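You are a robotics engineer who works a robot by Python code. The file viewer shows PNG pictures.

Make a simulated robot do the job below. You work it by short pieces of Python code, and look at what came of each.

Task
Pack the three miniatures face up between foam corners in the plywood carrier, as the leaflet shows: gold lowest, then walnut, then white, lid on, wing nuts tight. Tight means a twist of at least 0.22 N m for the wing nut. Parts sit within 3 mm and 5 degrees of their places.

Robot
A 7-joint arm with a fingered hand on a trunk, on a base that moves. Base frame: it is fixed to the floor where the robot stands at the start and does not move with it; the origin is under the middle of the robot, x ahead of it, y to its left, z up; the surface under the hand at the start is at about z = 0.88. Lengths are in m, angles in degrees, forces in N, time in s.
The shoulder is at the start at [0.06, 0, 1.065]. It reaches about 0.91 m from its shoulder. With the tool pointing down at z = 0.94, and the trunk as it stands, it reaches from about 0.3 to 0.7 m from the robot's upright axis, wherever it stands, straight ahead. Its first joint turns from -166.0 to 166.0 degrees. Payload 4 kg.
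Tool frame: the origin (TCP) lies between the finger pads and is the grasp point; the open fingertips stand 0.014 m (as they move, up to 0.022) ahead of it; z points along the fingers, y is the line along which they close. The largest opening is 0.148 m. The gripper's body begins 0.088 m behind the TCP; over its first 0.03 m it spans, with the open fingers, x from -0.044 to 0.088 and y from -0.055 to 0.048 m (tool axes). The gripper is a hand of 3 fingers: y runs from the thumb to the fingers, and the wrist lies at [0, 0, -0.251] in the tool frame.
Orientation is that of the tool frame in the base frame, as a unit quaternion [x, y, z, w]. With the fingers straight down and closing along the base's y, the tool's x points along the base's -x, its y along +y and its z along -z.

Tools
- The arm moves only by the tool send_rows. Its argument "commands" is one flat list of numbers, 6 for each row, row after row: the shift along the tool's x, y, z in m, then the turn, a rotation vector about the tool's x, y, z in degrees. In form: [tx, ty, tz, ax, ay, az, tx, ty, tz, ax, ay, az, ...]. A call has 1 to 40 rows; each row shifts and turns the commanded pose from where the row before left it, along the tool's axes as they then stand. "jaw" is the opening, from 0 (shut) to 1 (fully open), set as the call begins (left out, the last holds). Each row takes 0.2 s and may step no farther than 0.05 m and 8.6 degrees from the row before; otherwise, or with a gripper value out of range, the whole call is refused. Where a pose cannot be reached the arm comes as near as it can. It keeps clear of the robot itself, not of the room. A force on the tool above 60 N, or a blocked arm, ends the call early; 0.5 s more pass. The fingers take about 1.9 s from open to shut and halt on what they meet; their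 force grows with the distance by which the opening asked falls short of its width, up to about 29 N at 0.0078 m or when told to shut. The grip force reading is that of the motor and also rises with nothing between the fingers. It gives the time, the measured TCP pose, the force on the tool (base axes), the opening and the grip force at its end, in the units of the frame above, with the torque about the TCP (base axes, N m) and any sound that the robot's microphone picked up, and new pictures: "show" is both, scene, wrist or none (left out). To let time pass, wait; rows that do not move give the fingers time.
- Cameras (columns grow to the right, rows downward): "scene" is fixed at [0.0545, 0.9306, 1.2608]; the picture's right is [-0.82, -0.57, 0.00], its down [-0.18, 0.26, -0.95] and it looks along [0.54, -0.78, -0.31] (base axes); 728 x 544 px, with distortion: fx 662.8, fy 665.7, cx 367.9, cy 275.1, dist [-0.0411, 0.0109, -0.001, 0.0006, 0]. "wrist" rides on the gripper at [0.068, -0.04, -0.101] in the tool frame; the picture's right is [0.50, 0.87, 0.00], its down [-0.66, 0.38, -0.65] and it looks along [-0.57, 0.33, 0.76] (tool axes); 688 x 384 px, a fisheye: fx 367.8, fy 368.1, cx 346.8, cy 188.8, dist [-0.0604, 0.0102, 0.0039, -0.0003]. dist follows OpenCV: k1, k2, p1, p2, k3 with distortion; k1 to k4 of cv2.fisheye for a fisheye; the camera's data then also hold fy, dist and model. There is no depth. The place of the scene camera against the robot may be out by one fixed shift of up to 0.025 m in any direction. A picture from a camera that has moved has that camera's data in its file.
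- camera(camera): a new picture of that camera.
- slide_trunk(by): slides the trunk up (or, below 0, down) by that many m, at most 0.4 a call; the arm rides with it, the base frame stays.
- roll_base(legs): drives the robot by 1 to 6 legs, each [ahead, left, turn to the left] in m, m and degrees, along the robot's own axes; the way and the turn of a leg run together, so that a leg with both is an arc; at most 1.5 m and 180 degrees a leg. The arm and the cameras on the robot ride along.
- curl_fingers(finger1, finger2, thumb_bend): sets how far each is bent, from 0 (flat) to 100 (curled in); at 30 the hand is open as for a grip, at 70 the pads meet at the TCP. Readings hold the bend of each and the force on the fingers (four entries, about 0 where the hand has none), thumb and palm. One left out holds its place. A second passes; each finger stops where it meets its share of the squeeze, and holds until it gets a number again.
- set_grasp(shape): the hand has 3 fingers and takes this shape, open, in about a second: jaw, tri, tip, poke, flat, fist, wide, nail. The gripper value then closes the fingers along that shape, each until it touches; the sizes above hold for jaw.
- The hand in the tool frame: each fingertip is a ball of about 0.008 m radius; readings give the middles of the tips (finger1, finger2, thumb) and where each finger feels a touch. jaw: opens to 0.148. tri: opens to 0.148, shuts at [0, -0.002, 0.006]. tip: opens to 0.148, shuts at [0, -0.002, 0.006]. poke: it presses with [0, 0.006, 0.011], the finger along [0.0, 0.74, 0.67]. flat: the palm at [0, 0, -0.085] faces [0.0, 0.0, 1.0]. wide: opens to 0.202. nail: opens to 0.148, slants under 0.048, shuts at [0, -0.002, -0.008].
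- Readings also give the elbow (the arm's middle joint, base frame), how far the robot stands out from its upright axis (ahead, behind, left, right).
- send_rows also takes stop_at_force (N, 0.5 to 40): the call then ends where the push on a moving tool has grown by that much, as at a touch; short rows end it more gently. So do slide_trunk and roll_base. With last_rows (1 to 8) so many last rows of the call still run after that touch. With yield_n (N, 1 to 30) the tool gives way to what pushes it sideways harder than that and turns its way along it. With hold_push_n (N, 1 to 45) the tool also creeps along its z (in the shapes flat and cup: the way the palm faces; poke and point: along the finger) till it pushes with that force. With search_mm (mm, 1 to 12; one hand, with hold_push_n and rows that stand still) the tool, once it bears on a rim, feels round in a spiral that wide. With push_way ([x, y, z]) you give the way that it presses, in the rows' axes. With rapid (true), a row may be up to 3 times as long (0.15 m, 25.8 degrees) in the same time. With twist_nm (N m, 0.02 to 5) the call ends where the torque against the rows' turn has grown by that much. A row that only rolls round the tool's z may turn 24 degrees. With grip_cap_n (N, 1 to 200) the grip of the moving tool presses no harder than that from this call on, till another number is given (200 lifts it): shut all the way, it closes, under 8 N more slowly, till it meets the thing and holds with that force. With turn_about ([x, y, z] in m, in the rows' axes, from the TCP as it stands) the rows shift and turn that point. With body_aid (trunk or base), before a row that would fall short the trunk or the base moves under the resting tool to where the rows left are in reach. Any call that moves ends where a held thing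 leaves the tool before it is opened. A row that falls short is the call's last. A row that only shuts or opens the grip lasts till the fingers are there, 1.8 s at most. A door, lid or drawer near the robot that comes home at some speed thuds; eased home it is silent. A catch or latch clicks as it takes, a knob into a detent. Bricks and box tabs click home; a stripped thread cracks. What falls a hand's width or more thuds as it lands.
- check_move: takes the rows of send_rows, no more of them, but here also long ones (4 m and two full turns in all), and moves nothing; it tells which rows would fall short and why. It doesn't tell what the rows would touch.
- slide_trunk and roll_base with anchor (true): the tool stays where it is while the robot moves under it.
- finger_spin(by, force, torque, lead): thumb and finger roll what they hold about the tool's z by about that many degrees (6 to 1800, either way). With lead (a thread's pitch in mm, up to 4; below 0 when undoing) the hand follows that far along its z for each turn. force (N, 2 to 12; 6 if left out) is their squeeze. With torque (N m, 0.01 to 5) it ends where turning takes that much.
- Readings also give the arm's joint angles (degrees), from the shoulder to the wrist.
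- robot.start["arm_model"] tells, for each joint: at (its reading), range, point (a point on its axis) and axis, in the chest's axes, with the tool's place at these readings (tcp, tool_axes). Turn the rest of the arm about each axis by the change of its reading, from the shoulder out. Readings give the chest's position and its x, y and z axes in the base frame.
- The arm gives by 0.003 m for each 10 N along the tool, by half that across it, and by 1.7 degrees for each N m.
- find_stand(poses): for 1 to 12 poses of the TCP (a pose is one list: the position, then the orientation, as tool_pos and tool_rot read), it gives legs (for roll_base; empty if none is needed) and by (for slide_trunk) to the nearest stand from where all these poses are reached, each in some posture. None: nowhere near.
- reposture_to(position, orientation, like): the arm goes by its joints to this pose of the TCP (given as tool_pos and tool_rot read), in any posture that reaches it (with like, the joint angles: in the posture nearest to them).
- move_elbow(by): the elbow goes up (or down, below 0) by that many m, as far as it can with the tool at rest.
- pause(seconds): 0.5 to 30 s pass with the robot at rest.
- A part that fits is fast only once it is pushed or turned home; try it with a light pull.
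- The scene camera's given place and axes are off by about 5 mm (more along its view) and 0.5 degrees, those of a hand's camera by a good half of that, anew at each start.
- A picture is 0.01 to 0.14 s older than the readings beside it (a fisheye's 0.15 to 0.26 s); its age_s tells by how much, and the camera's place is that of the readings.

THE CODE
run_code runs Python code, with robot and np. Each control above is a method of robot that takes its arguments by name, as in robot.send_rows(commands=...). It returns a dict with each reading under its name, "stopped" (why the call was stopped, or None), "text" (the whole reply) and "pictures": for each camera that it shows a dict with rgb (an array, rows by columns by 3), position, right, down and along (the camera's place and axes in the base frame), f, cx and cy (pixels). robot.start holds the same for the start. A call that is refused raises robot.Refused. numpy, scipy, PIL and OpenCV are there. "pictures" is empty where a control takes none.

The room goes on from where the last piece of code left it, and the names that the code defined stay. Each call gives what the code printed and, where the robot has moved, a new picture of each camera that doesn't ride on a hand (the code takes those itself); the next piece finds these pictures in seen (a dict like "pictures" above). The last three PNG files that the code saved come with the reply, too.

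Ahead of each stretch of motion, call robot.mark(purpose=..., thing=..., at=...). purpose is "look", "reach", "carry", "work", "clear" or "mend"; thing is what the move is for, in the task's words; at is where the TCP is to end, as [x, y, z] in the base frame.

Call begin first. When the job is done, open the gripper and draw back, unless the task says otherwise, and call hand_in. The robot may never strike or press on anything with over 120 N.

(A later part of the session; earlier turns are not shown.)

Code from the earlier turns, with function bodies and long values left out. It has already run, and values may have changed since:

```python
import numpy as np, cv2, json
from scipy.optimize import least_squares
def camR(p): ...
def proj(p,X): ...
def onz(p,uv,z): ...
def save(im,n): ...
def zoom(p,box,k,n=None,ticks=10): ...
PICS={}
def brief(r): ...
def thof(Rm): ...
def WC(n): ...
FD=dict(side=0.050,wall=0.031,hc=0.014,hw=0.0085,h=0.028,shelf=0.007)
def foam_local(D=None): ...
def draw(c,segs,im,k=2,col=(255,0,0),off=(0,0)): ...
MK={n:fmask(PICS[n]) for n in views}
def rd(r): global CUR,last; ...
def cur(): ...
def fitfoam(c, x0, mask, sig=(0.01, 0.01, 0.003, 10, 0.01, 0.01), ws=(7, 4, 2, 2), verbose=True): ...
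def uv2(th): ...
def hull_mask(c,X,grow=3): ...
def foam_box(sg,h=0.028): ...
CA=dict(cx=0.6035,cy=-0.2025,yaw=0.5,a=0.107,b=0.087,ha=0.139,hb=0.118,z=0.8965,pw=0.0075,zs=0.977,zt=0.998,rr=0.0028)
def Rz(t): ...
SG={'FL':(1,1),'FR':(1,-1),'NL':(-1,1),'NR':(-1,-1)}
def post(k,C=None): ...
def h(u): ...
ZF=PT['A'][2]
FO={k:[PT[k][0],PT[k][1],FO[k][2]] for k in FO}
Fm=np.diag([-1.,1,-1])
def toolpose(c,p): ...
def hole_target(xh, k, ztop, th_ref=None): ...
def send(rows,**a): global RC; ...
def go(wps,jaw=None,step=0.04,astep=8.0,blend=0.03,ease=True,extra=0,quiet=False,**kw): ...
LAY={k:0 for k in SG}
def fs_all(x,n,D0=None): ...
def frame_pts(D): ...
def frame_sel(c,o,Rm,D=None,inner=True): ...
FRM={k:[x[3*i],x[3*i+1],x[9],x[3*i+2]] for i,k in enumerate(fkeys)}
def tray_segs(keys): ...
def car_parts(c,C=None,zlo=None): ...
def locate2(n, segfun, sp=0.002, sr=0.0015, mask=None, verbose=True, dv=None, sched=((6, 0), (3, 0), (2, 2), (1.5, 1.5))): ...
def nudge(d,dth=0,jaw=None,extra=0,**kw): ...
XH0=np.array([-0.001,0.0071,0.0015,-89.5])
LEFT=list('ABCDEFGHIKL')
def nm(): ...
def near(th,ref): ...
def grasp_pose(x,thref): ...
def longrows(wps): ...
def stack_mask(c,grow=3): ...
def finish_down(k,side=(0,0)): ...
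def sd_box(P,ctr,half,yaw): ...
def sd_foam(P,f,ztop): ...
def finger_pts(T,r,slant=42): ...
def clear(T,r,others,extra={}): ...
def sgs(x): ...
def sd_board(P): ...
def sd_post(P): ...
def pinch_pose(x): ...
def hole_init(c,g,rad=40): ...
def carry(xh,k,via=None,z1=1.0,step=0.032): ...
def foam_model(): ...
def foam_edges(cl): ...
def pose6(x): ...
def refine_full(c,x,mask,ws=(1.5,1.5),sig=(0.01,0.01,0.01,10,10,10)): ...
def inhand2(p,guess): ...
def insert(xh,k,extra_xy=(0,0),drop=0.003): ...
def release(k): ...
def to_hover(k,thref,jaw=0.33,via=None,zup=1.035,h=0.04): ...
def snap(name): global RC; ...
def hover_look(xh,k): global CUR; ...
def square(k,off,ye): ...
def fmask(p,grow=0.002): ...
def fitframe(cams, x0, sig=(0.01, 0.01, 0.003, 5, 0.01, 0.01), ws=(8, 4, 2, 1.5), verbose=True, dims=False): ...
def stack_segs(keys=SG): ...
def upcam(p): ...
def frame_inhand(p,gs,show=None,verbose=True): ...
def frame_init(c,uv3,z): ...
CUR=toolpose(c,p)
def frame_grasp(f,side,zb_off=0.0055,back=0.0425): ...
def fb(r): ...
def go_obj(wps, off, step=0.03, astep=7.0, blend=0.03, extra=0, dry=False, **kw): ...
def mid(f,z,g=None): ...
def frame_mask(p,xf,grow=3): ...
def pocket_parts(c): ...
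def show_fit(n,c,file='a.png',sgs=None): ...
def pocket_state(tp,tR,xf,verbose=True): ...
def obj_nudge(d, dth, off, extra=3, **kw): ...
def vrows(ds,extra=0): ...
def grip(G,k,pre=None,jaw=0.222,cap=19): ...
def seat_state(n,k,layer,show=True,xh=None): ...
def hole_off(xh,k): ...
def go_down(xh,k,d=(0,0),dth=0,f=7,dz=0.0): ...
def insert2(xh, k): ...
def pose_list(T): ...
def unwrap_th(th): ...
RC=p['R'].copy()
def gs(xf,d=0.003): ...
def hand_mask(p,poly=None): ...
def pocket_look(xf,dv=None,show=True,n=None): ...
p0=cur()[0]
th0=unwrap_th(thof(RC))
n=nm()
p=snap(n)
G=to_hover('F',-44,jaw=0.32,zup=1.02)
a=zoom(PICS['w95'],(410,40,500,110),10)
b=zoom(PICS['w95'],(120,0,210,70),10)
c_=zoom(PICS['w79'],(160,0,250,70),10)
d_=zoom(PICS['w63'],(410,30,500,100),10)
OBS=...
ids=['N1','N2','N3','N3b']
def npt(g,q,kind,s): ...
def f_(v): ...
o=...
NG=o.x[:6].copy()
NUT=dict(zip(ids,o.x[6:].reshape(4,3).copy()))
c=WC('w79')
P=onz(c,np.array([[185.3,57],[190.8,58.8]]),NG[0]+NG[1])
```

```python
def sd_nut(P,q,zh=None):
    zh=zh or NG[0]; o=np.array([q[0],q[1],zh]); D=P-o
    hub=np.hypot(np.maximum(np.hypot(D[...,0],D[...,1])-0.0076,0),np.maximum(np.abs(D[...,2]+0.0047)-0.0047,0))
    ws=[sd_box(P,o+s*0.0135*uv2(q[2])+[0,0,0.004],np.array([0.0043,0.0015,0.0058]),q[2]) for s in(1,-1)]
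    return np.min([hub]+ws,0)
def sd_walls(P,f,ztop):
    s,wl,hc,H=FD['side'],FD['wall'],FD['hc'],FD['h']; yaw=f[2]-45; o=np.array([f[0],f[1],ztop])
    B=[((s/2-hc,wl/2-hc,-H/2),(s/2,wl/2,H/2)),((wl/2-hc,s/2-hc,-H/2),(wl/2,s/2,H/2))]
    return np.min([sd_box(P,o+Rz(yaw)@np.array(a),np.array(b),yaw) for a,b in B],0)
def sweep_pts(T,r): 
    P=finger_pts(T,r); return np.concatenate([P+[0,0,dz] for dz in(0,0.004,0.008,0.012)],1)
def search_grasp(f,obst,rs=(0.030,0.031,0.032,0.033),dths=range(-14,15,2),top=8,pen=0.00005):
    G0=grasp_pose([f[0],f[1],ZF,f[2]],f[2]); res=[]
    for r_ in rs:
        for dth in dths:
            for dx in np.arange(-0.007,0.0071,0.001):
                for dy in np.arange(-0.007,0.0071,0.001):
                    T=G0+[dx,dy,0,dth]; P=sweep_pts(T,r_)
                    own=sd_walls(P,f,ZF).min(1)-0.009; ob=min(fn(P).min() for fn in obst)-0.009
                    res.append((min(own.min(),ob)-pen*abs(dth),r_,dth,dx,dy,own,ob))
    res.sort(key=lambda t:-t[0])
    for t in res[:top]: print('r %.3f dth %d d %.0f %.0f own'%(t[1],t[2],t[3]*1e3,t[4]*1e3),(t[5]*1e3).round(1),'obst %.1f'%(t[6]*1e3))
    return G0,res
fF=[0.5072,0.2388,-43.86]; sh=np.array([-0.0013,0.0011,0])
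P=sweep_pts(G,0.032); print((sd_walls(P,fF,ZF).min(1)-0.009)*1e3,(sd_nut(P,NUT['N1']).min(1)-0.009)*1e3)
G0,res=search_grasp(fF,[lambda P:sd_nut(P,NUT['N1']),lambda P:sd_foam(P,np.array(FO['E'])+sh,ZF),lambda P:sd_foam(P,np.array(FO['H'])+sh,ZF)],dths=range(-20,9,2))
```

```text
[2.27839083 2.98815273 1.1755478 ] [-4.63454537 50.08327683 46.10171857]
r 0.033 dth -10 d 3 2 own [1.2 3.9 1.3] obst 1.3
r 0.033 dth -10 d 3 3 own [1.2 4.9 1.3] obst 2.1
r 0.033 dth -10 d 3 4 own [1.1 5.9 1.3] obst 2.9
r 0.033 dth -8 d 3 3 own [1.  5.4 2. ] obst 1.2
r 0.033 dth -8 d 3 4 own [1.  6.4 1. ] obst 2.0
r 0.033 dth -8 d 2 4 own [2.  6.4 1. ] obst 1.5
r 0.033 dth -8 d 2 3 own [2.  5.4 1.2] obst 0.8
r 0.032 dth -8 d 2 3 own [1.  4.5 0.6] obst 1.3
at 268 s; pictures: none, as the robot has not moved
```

```python
def grip(G,k,pre=None,jaw=0.232,cap=200,dyaw=0):
    p,_=cur()
    r=go([(G[0],G[1],max(G[2]+0.022,p[2]-0.015),G[3])],jaw=pre,extra=2)
    p=snap(nm()); d=G[:2]-cur()[0][:2]; d=np.where(np.abs(d)<0.0006,0,d)*0.8; L=cur()[0][2]-G[2]+0.0025; print('corr',(d*1e3).round(1),'L',L)
    r=send(vrows([(d[0],d[1],-0.004),(0,0,-(L-0.004)/2),(0,0,-(L-0.004)/2)],2),stop_at_force=3); brief(r); print(r['finger forces'])
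    if r['tool_pos'][2]>G[2]+0.002: print('too high'); return None
    return close_foam(k,jaw,cap,dyaw)
def close_foam(k,jaw=0.232,cap=200,dyaw=0):
    r=send([0]*12,jaw=jaw,grip_cap_n=cap); print(r['finger forces'],r['finger_gap'],r['gripper_force'],r['fingertips'])
    n=nm(); p=snap(n); x,sg,c=min([inhand2(p,XH0+[0,0,0.002,dy_]) for dy_ in sorted({0,dyaw/2,dyaw})],key=lambda t:abs(t[0][2]-0.002)+0.001*np.abs(t[0][4:]).max())
    im=cv2.resize(p['rgb'],None,fx=2,fy=2,interpolation=cv2.INTER_CUBIC); draw(c,sg,im); save(im,'a.png')
    if k in LEFT: LEFT.remove(k)
    return x
G2=G0+[0.0026,0.0033,0,-9]
xh=grip(G2,'F',pre=0.342,dyaw=9)
```

```text
t 269.1 stop None pos [0.5142, 0.2363, 0.9381] th -52.91 z [-1.9e-03 -6.0e-04 -1.0e+00] F [-0.3, 0.6, -0.6] T [-0.05, 0.01, 0.01] gap 0.0503 gf 0.0
corr [-0.6  0. ] L 0.026516091905985303
t 271.0 stop stopped in row 5: the force on the tool changed by as much as was asked; the commanded pose now lies on the row's line, as far along as the tool got pos [0.5131, 0.2376, 0.9137] th -52.70 z [ 6.0e-04 -1.9e-03 -1.0e+00] F [0.0, -0.8, 1.5] T [-0.05, -0.03, 0.0] gap 0.0508 gf 0.0
[0.0, 0.0, 0.0, 0.0, 1.3, 0.0]
[19.0, 17.7, 0.0, 0.0, 22.1, 0.1] 0.0402 22.0 [[0.0195, 0.0134, 0.0035], [-0.0192, 0.0119, 0.004], [0.0, -0.0261, 0.0049]]
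inhand [-0.0014  0.0066  0.0029] [-86.86   2.24  -0.74] n 178 med 0.14
inhand [-0.0014  0.0065  0.0029] [-86.86   2.24  -0.73] n 178 med 0.14
inhand [-0.0014  0.0065  0.0029] [-86.85   2.24  -0.73] n 178 med 0.14
at 273 s; pictures: scene, a.png
```

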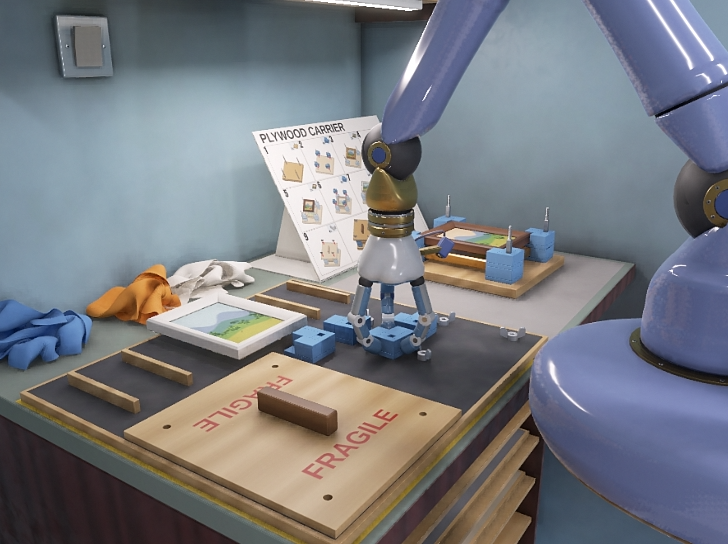

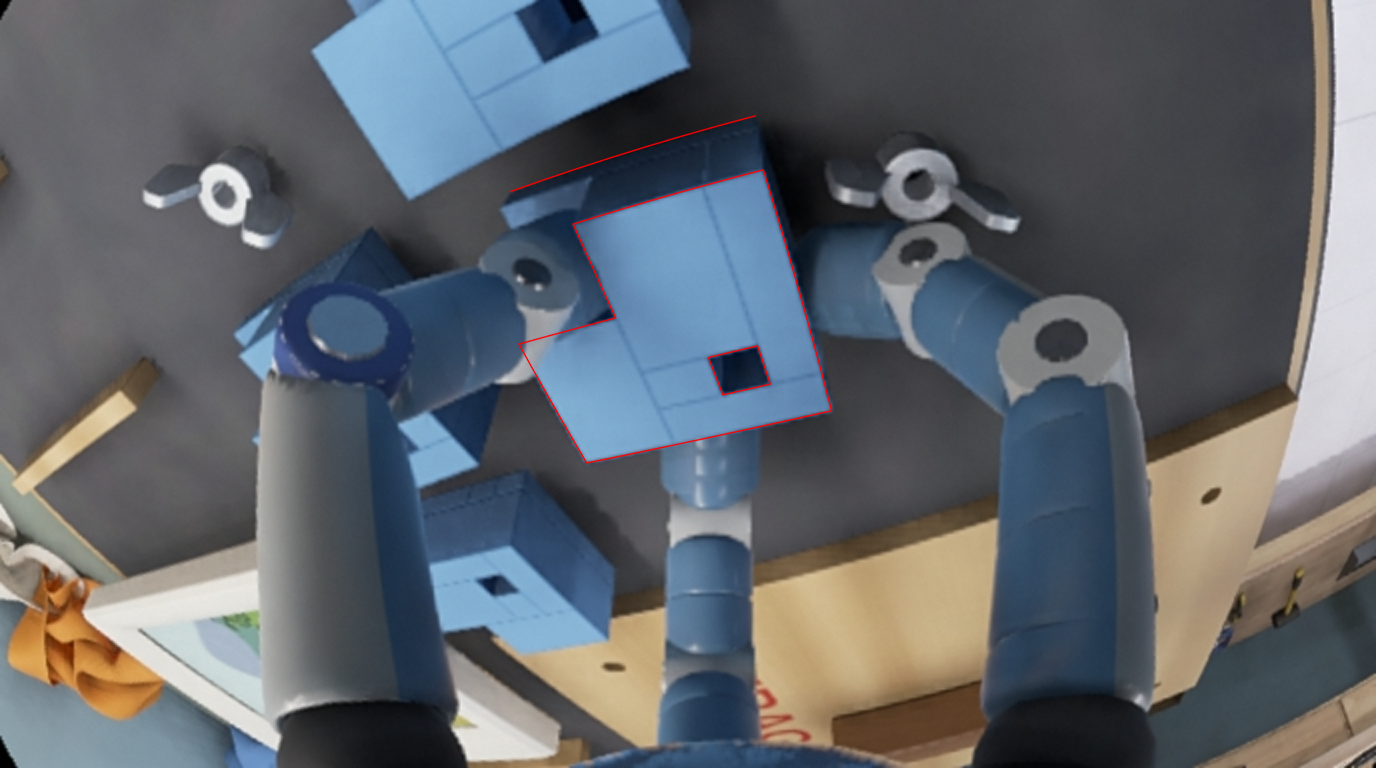

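```python
T=hole_target(xh,'NL',1.036)
robot.mark(purpose='carry',thing='foam corner',at=[float(T[0]),float(T[1]),0.9735])
p0=cur()[0]; th0=unwrap_th(thof(RC))
r=go([(p0[0],p0[1],0.99,th0)],step=0.03); print(r['finger forces'])
assert min(r['finger forces'][i] for i in(0,1,4))>6
r=rd(robot.roll_base(legs=[[0.0,-0.2,0.0]])); print(r['stopped'],r['robot x, y, heading'],r['chest position'],r['tool_pos'],r['finger forces'])
n=nm(); p=snap(n); RC=p['R'].copy(); xh,sg,c=inhand2(p,xh[:4])
assert min(r['finger forces'][i] for i in(0,1,4))>5
p0=cur()[0]; th0=unwrap_th(thof(RC)); T=hole_target(xh,'NL',1.036)
r=go([(p0[0]+0.55*(T[0]-p0[0]),p0[1]+0.55*(T[1]-p0[1]),1.04,th0+0.6*(T[3]-th0)),T],blend=0.03,extra=3,step=0.032); print(r['finger forces'])
xh=hover_look(xh,'NL')
```

```text
t 273.8 stop None pos [0.5125, 0.2374, 0.991] th -52.70 z [ 1.9e-03  6.0e-04 -1.0e+00] F [-0.1, 0.2, 0.3] T [-0.03, -0.01, 0.01] gap 0.04 gf 21.1
[17.8, 15.4, 0.0, 0.0, 21.6, 0.0]
None [0.0702, -0.0024, -0.1] [0.0713, 0.0003, 1.1474] [0.5135, 0.0321, 0.9913] [17.6, 15.3, 0.0, 0.1, 21.5, 0.0]
inhand [-0.0013  0.0067  0.0026] [-86.5    1.99  -0.92] n 175 med 0.10
t 278.0 stop None pos [0.5018, -0.1179, 1.0343] th -49.04 z [-6.3e-03 -2.0e-04 -1.0e+00] F [-0.1, 0.5, 0.0] T [0.01, -0.03, -0.02] gap 0.0398 gf 20.8
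[16.6, 14.3, 0.0, 0.0, 22.6, 0.0]
inhand [-0.0015  0.0067  0.0026] [-85.87   1.82  -0.79] n 177 med 0.11
loc w99 [ 1.28 -1.51  0.09] [-0.01 -0.01 -0.01] sd [0.26 0.31 0.6 ] n 39 4 med 0.12 0.03
w99 hole off [-2.90000e-01 -4.50000e-01  1.03722e+03] tilt [-3.2e-03 -8.0e-04 -1.0e+00]
at 278 s; pictures: scene, a.png
```

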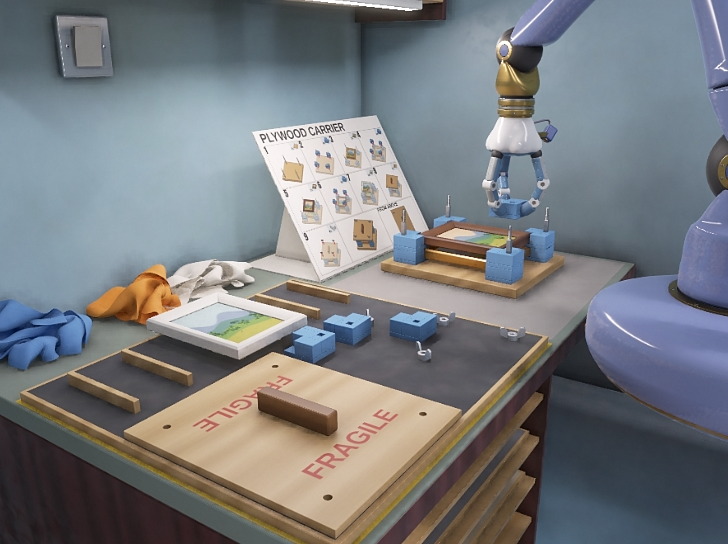

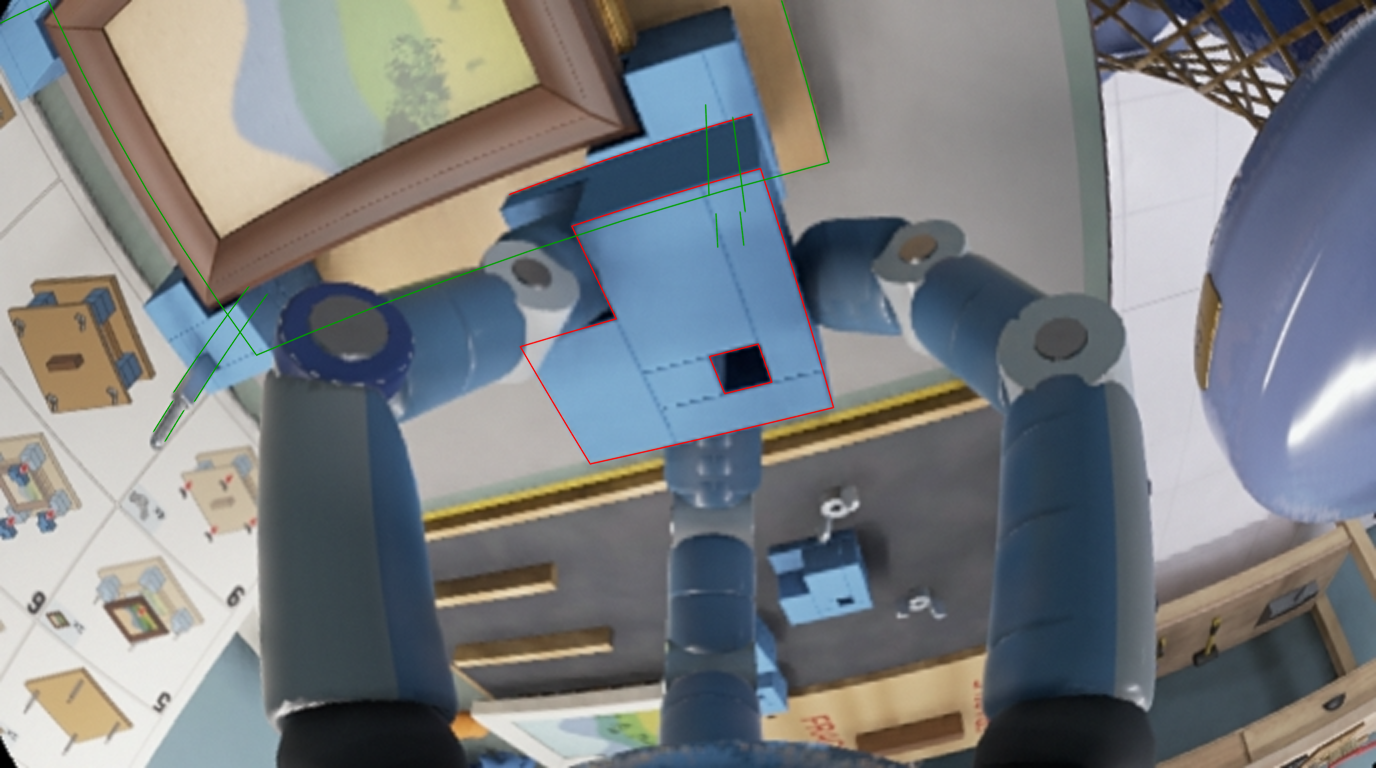

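```python
def vis(c,sg,mm):
    out=[]
    for A,B in sg:
        P=np.linspace(A,B,25); u=proj(c,P).round().astype(int); ok=(u[:,0]>=0)&(u[:,0]<688)&(u[:,1]>=0)&(u[:,1]<384)&((P-c['position'])@camR(c)[2]>0.01)
        ok[ok]&=mm[u[ok,1],u[ok,0]]==0; i=0
        while i<25:
            if ok[i]:
                j=i
                while j<24 and ok[j+1]: j+=1
                if j>i: out.append((P[i],P[j]))
                i=j+1
            else: i+=1
    return np.array(out).reshape(-1,2,3)
def hover_look(xh,k,n=None):
    global CUR
    if n is None: n=nm(); p=snap(n)
    p=PICS[n]; xh,sg,c=inhand2(p,xh[:4]); V_=foam_local()@pose6(xh).T+xh[:3]
    MK[n]=fmask(p,grow=0.001)|hull_mask(c,foam_box(V_)); MK[n][368:]=1; sm=stack_mask(WC(n))
    im=cv2.resize(p['rgb'],None,fx=2,fy=2,interpolation=cv2.INTER_CUBIC); draw(c,sg,im)
    def parts(c):
        b,ps,rods=car_parts(c,zlo={kk:CA['z']+FD['h']*LAY[kk] for kk in SG})
        st=stack_segs(); st=st[[i for i in range(len(st)) if i%6 not in(2,3)]]
        return np.concatenate([vis(c,b,sm),vis(c,st,MK[n])]),vis(c,np.concatenate([ps,rods]),MK[n])
    c=locate2(n,parts,sp=0.002,sr=0.0015,sched=((8,0),(4,0),(2.5,2.5),(1.5,1.5)))
    draw(c,np.concatenate(parts(c)),im,col=(0,160,0)); save(im,'a.png'); CUR=toolpose(c,p); H=CUR[0]+CUR[1]@Fm@xh[:3]
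    print(n,'hole off',(hole_off(xh,k)*1e3).round(2),'z %.4f'%H[2],'tilt',CUR[1][:,2].round(4)); return xh
xh=hover_look(xh,'NL',n='w99')
```

```text
inhand [-0.0015  0.0067  0.0026] [-85.87   1.83  -0.79] n 177 med 0.11
loc w99 [ 1.86 -2.52 -1.02] [0.09 0.09 0.11] sd [0.26 0.21 0.22] n 124 22 med 0.14 0.18
w99 hole off [-0.36 -0.56] z 1.0362 tilt [-0.0049  0.001  -1.    ]
at 278 s; pictures: a.png
```

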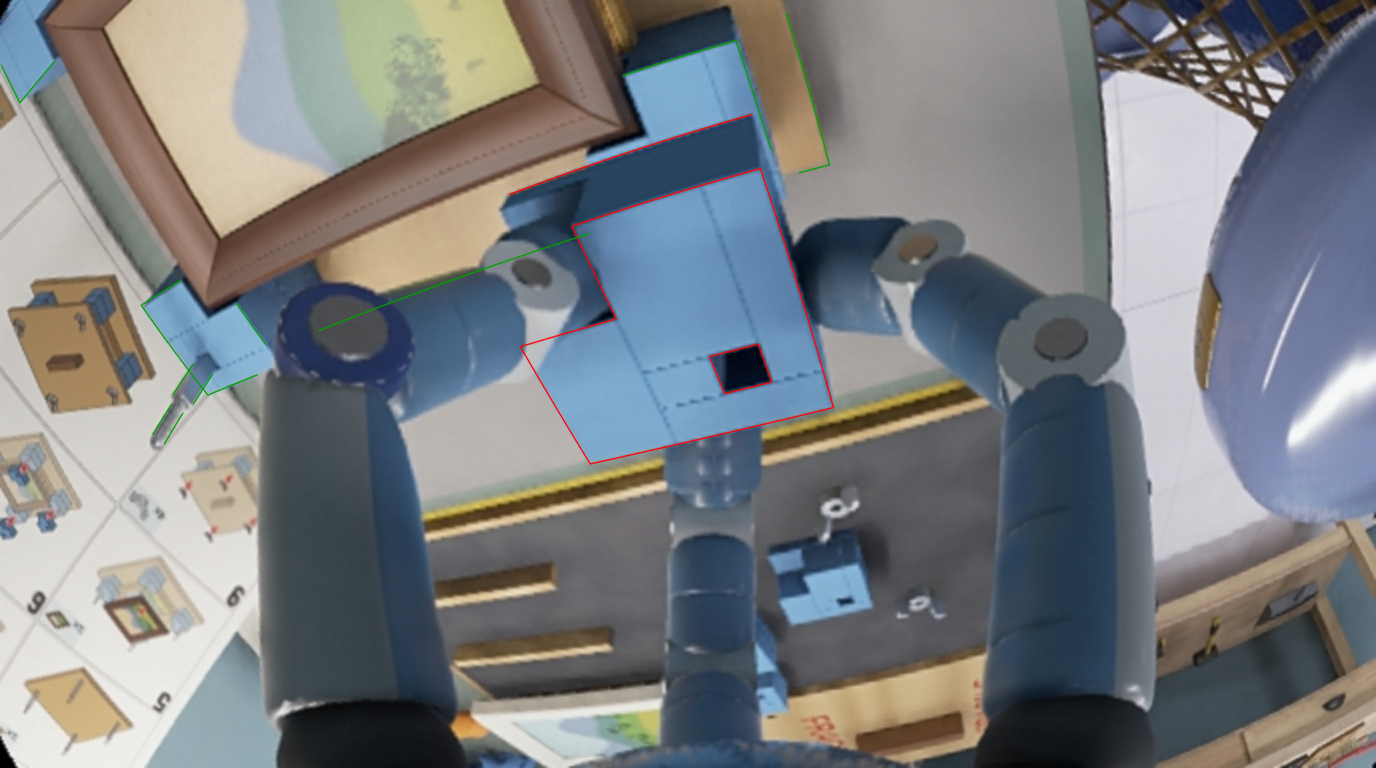

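```python
off,ye,c=insert2(xh,'NL')
```

```text
corr [0.  0.5]
t 281.6 stop stopped in row 10: the force on the tool changed by as much as was asked; the commanded pose now lies on the row's line, as far along as the tool got pos [0.5018, -0.1184, 0.9726] th -49.76 z [ 0.0014 -0.0038 -1.    ] F [-0.4, 0.8, 2.4] T [-0.05, -0.02, -0.02] gap 0.0398 gf 21.2
[17.6, 16.6, 0.0, 0.1, 27.8, 0.0] [-0.09, -0.76, 8.89]
inhand [-0.0013  0.0072  0.0022] [-86.11   0.61  -0.25] n 145 med 0.12
loc w100 [ 0.42 -1.72 -1.69] [ 0.07 -0.28 -0.15] sd [0.11 0.4  0.21] n 108 41 med 0.15 0.24
off [ 0.09 -0.22 -1.03] yaw err -0.01 tilt [-0.5  0.4] tool [ 0.5027 -0.1202  0.9706]
at 282 s; pictures: scene, a.png
```

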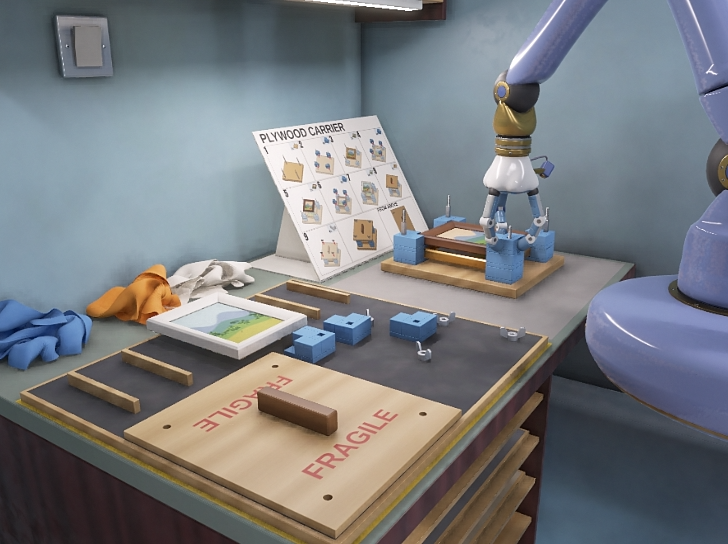

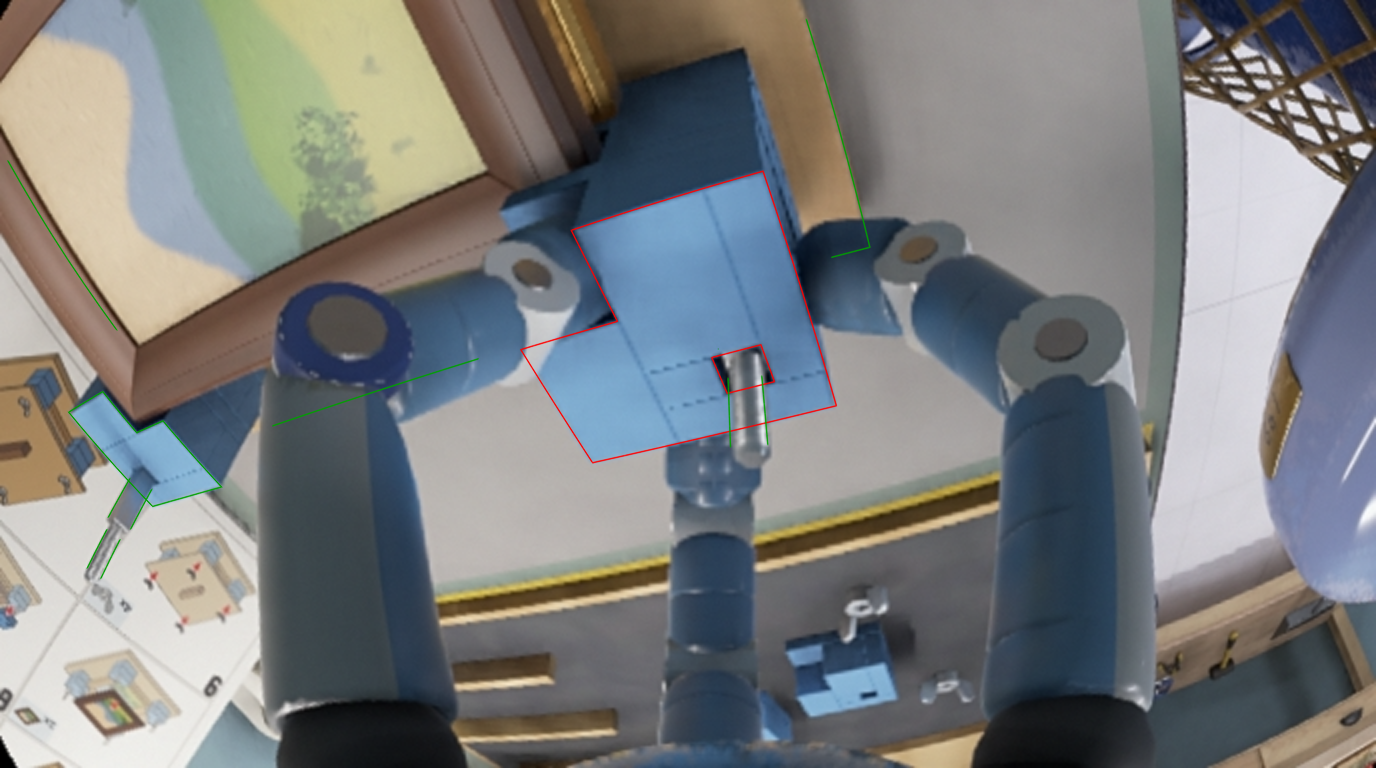

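```python
def release(k,xh=None):
    P=post(k); robot.mark(purpose='clear',thing='foam corner',at=[float(P[0]),float(P[1]),1.04])
    r=send([0]*12,jaw=0.34); n=nm(); snap(n); off,ye,c=seat_state(n,k,LAY[k]+1,xh=xh); LAY[k]+=1; return off,ye
release('NL',xh); print(LAY)
G=to_hover('E',-44,jaw=0.32); print(G, clear(G,0.032,[k for k in LEFT if k!='E'],{q:(lambda P,q=q:sd_nut(P,NUT[q])) for q in NUT}))
```

```text
inhand [-0.0015  0.0071  0.0021] [-85.94   0.31  -0.27] n 185 med 0.12
loc w101 [ 0.5  -1.73 -1.75] [ 0.11 -0.24 -0.15] sd [0.1  0.4  0.21] n 105 43 med 0.15 0.22
off [ 0.16 -0.11 -1.42] yaw err -0.04 tilt [-0.3  0.3] tool [ 0.5028 -0.1201  0.9704]
{'FL': 2, 'FR': 2, 'NL': 3, 'NR': 2}
t 285.9 stop None pos [0.5172, 0.1696, 0.9541] th -43.84 z [ 1.8e-03  8.0e-04 -1.0e+00] F [0.3, -0.1, -0.2] T [0.04, 0.01, -0.05] gap 0.047 gf 0.0
foam [0.5091 0.1736 0.9133] [-43.85   0.    -0.  ] n 148 med 0.12
map [  0.5098   0.1735 -43.9021] w102 move [ -2.8  -0.3 -39.4]
[  0.5147554    0.16893709   0.91333819 -43.85455754] {}
at 286 s; pictures: scene, a.png, b.png
```

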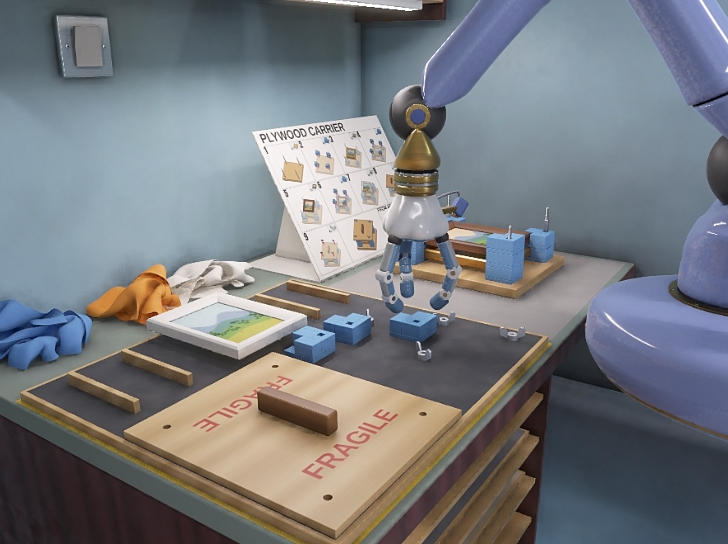

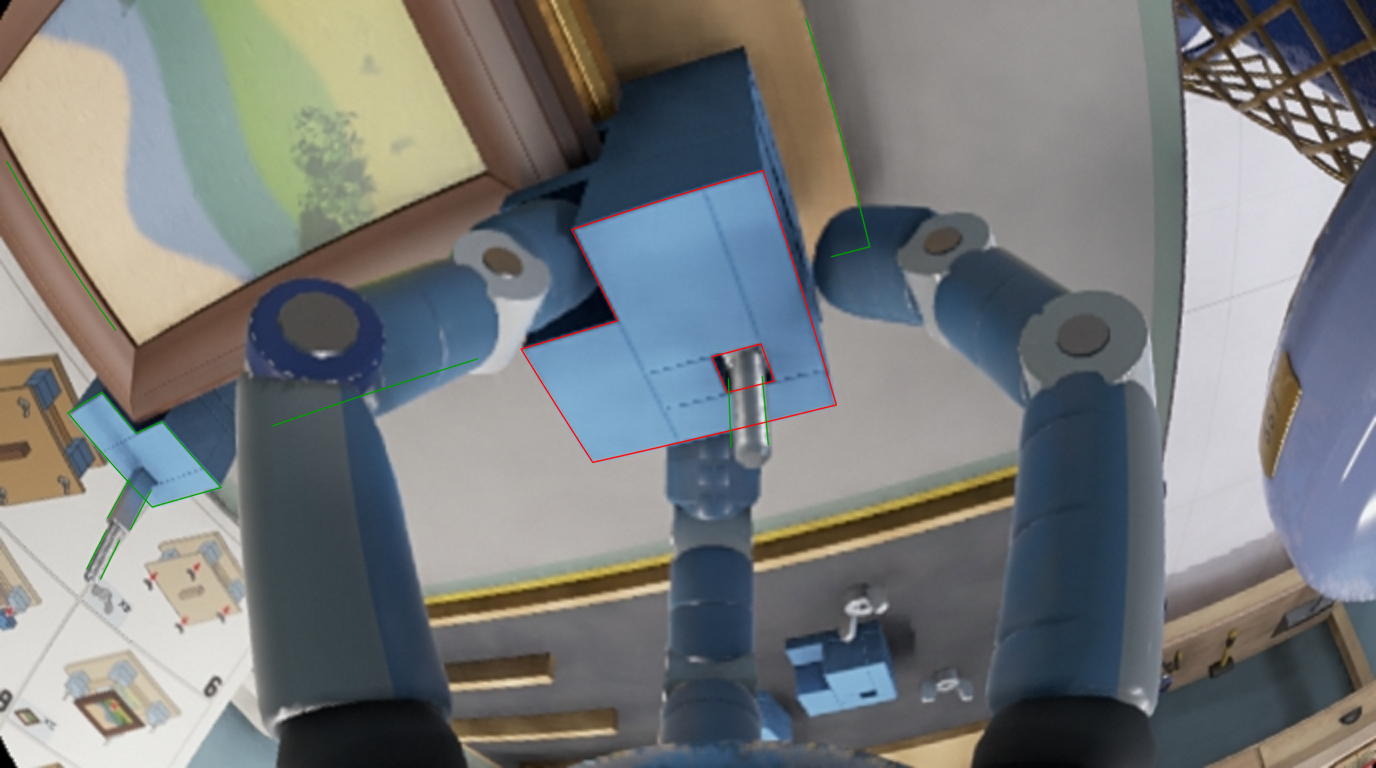

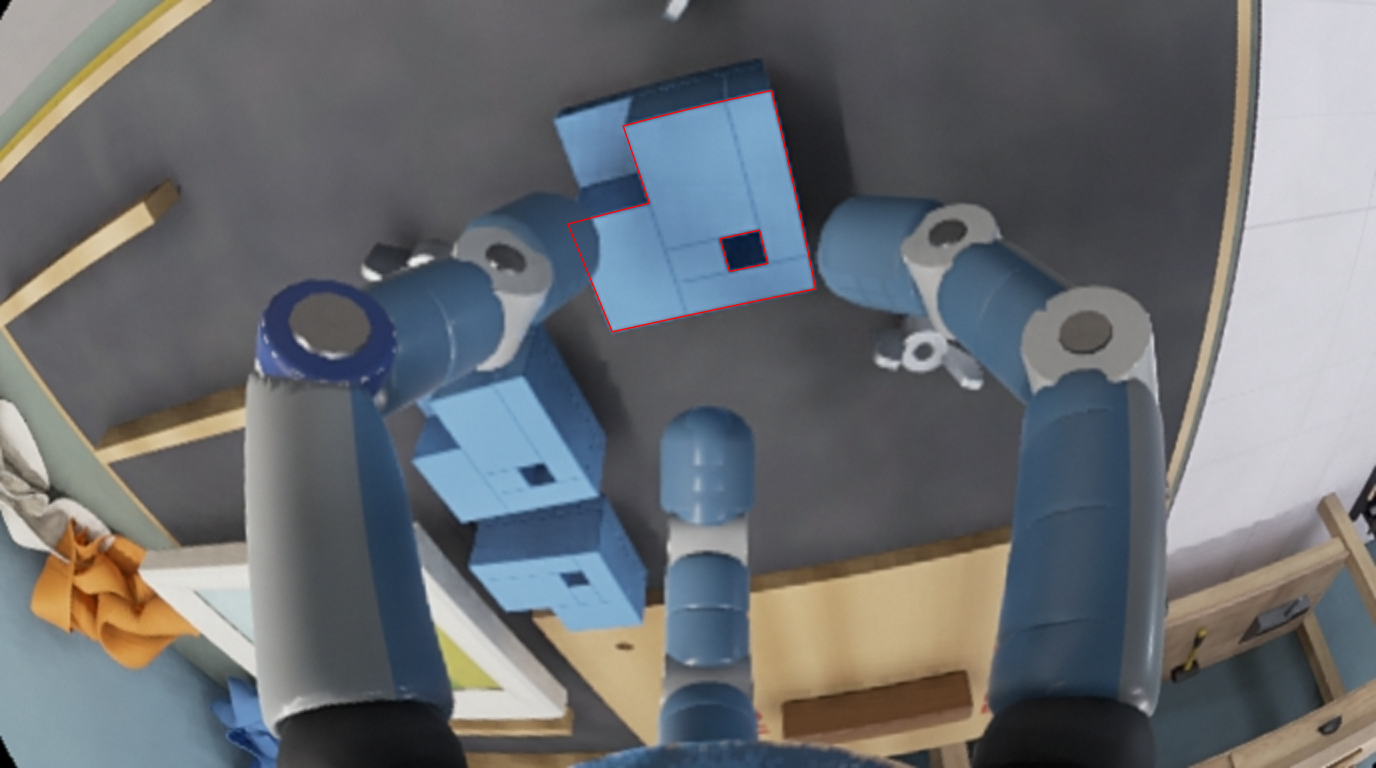

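```python
xh=grip(G,'E')
assert xh is not None and xh[2]>0.0013 and last['gripper_force']>10 and max(abs(xh[4:]))<4
xh=carry(xh,'FL')
```

```text
t 286.6 stop None pos [0.5129, 0.1694, 0.9385] th -43.84 z [ 1.8e-03  8.0e-04 -1.0e+00] F [-0.2, 0.0, 0.6] T [0.02, -0.01, 0.01] gap 0.047 gf 0.0
corr [1.7 0. ] L 0.028210685361692408
t 288.5 stop stopped in row 4: the force on the tool changed by as much as was asked; the commanded pose now lies on the row's line, as far along as the tool got pos [0.5151, 0.1683, 0.9133] th -43.84 z [ 4.5e-03 -3.0e-04 -1.0e+00] F [0.9, 0.0, -0.2] T [0.0, 0.03, 0.02] gap 0.0468 gf 0.0
[0.0, 0.0, 0.1, 0.0, 0.0, 0.0]
[15.0, 14.6, 0.0, 0.0, 16.5, 0.0] 0.039 17.8 [[0.0214, 0.012, 0.0048], [-0.021, 0.0115, 0.0043], [-0.0003, -0.0241, 0.005]]
inhand [0.0001 0.0082 0.0023] [-89.36   1.    -0.77] n 174 med 0.12
t 293.8 stop None pos [0.7058, -0.1249, 1.0388] th -136.31 z [-0.0016 -0.0037 -1.    ] F [-0.5, 0.5, -0.8] T [-0.01, 0.0, 0.01] gap 0.038 gf 13.6
[9.8, 9.1, 0.0, 0.0, 14.4, 0.0] [[0.0214, 0.012, 0.0048], [-0.0201, 0.0123, 0.0051], [0.0003, -0.025, 0.005]]
inhand [0.0002 0.008  0.0016] [-89.54   0.11  -0.97] n 167 med 0.17
loc w105 [-0.58 -1.2   0.55] [ 0.26 -0.09 -0.1 ] sd [0.25 0.25 0.23] n 120 20 med 0.22 1.08
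w105 hole off [-1.7  -2.55] z 1.0397 tilt [ 0.001   0.0015 -1.    ]
at 294 s; pictures: scene, a.png
```

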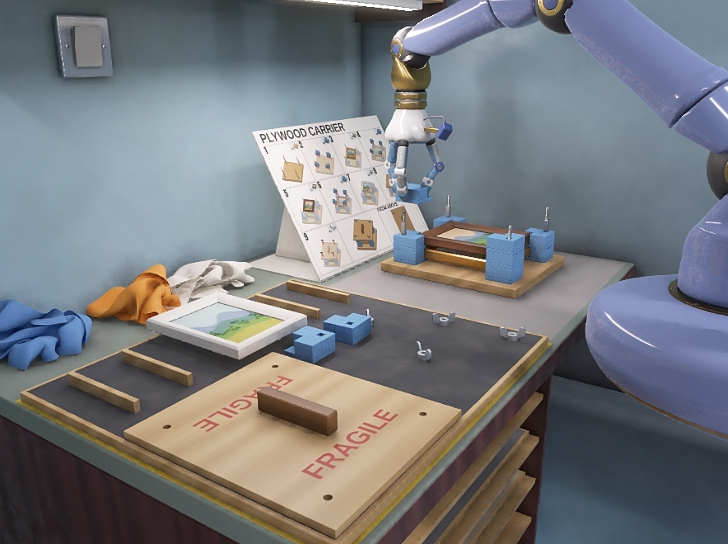

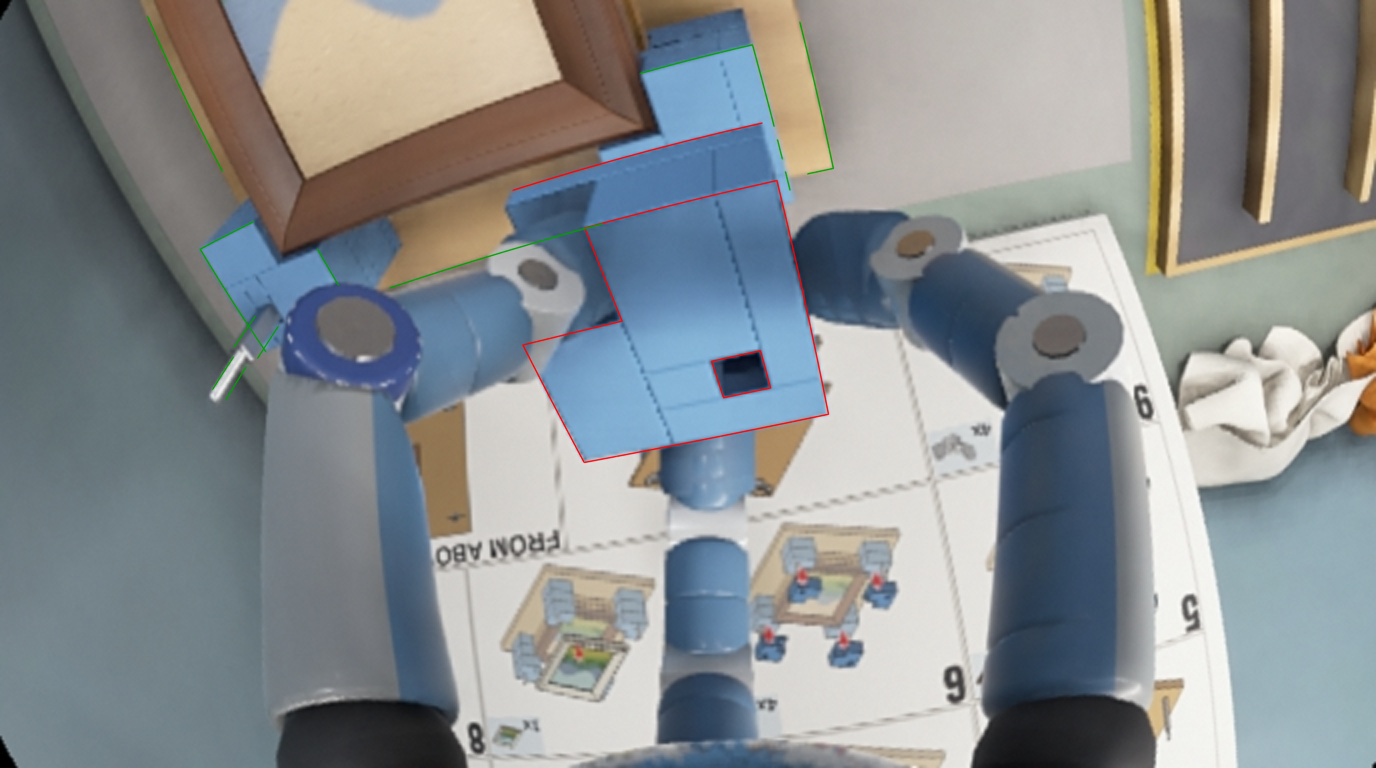

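```python
off,ye,c=insert2(xh,'FL')
```

```text
t 294.9 stop None pos [0.7084, -0.1222, 1.0268] th -136.31 z [-0.0016 -0.0037 -1.    ] F [-0.5, 0.6, 0.3] T [0.02, 0.02, -0.01] gap 0.0386 gf 15.8
inhand [0.0001 0.008  0.0018] [-8.928e+01 -6.000e-02 -9.100e-01] n 169 med 0.18
loc w106 [ 0.79 -1.7   1.11] [ 0.14 -0.1  -0.15] sd [0.24 0.3  0.23] n 103 20 med 0.18 1.18
w106 hole off [0.13 0.11] z 1.0284 tilt [-1.e-04 -3.e-04 -1.e+00]
corr [0. 0.]
t 298.1 stop stopped in row 8: the force on the tool changed by as much as was asked; the commanded pose now lies on the row's line, as far along as the tool got pos [0.7063, -0.121, 0.9734] th -136.31 z [-0.0016 -0.0037 -1.    ] F [-0.2, -0.2, 2.6] T [-0.03, 0.02, 0.0] gap 0.0386 gf 16.5
[12.4, 12.4, 0.1, 0.0, 20.6, 0.0] None
inhand [0.0041 0.0045 0.0014] [-8.926e+01 -1.000e-02 -3.400e-01] n 92 med 0.21
loc w107 [ 0.54 -0.5  -0.98] [-0.12  0.08 -0.02] sd [0.38 0.14 0.18] n 109 40 med 0.17 0.21
off [ 0.93  0.96 -2.51] yaw err -0.47 tilt [-1.3 -0.6] tool [ 0.7075 -0.1227  0.9715]
at 298 s; pictures: scene, a.png
```

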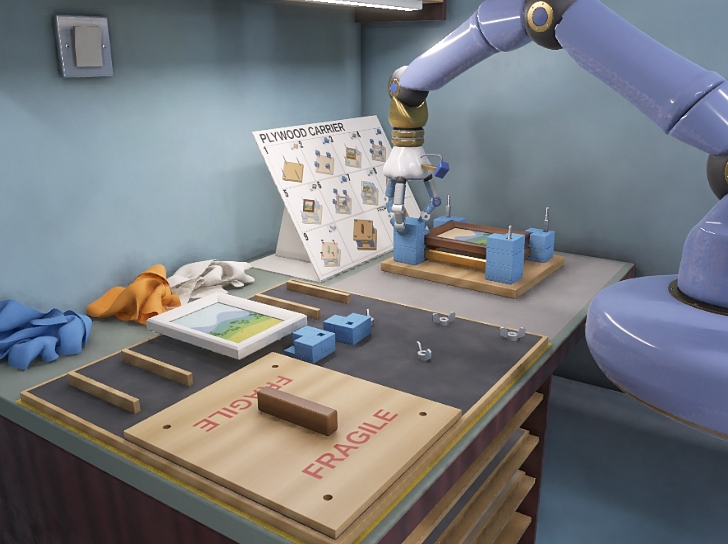

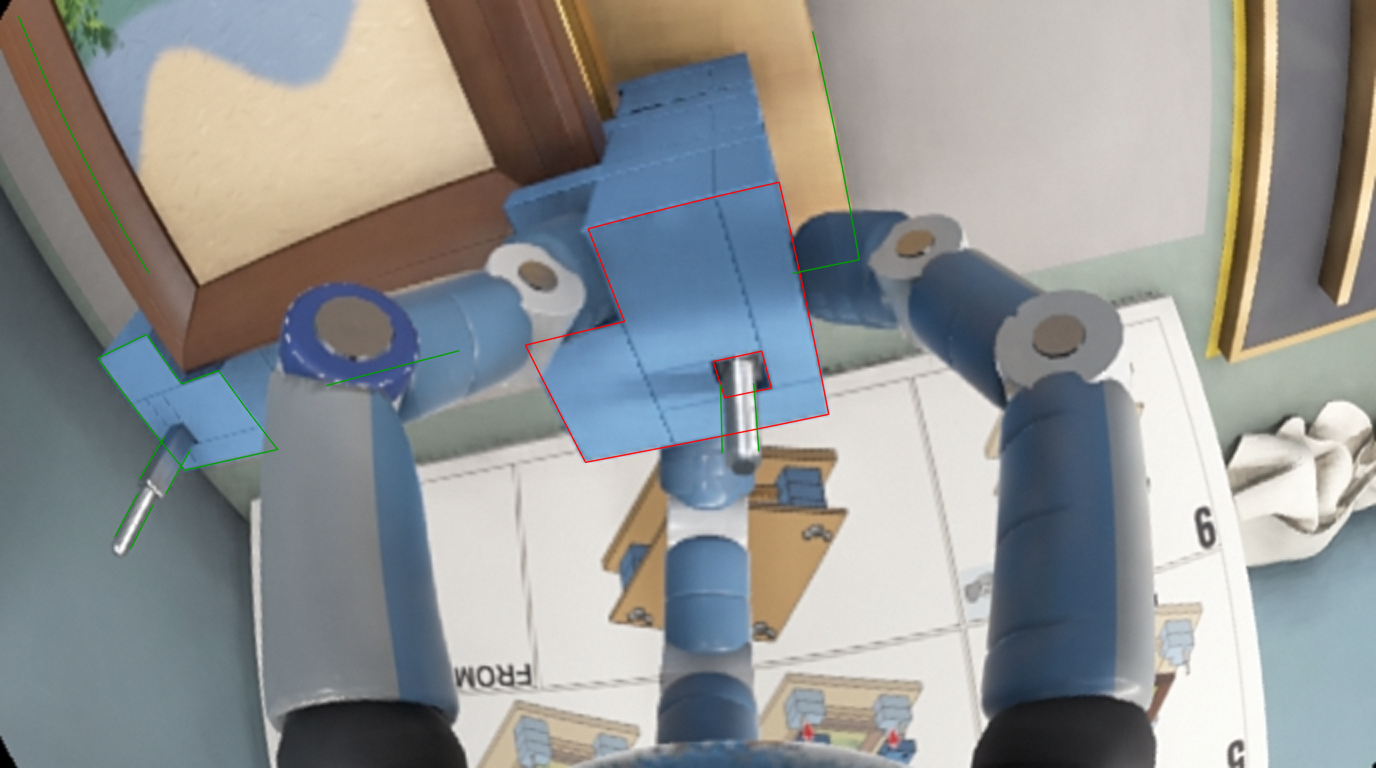

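```python
release('FL',xh); print(LAY)
c=WC('w102'); m=fmask(PICS['w102'])
for k in 'HI':
    for nn in ['w102','w95']:
        c=WC(nn); x,sg=fitfoam(c,[FO[k][0]-0.001,FO[k][1]+0.0005,0.9135,FO[k][2]],fmask(PICS[nn]),sig=(0.005,0.005,0.0005,3,0.01,0.01),ws=(4,3,2,2))
sdw=lambda P:sd_box(P,np.array([FRM['white'][0],FRM['white'][1],0.9125]),np.array([0.0902,0.070,0.009]),FRM['white'][3])
print('H first'); GH,resH=search_grasp(FO['H'],[lambda P:sd_foam(P,FO['I'],ZF),sdw,lambda P:sd_nut(P,NUT['N2'])],dths=range(-16,17,4),top=4)
print('I first'); GI,resI=search_grasp(FO['I'],[lambda P:sd_foam(P,FO['H'],ZF),sdw],dths=range(-16,17,4),top=4)
```

```text
inhand [0.0035 0.0042 0.0028] [-89.62   1.52  -0.56] n 132 med 0.19
loc w108 [-1.02  2.77  1.74] [0.02 0.08 0.03] sd [0.43 0.21 0.42] n 63 37 med 0.21 0.32
off [-2.13  3.73  2.26] yaw err 0.27 tilt [ 1.1 -0.8] tool [ 0.706  -0.1192  0.9737]
{'FL': 3, 'FR': 2, 'NL': 3, 'NR': 2}
foam [0.5836 0.2334 0.9138] [-40.63   0.    -0.  ] n 105 med 0.07
foam [0.5835 0.2349 0.9133] [-40.54   0.     0.  ] n 40 med 0.05
foam [0.5925 0.2882 0.9137] [45.93  0.   -0.  ] n 87 med 0.10
foam [0.5921 0.2897 0.9138] [45.94  0.   -0.  ] n 87 med 0.09
H first
r 0.033 dth 0 d 3 -4 own [ 0.5 -0.3  5.3] obst -0.3
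r 0.033 dth 0 d 2 -4 own [ 1.5 -0.2  4.3] obst -0.4
r 0.033 dth 0 d 1 -4 own [ 2.5 -0.1  3.3] obst -0.4
r 0.032 dth 0 d 2 -3 own [ 0.5 -0.2  3.7] obst -0.4
I first
r 0.030 dth 0 d 1 1 own [-0.7  0.   0.8] obst -0.4
r 0.030 dth 0 d 0 1 own [-0.7  1.  -0.2] obst -0.4
r 0.033 dth -4 d -4 4 own [-0.3  7.2 -0.5] obst -0.5
r 0.031 dth 0 d 2 2 own [-0.7 -0.   2.5] obst -0.5
at 300 s; pictures: scene, a.png
```

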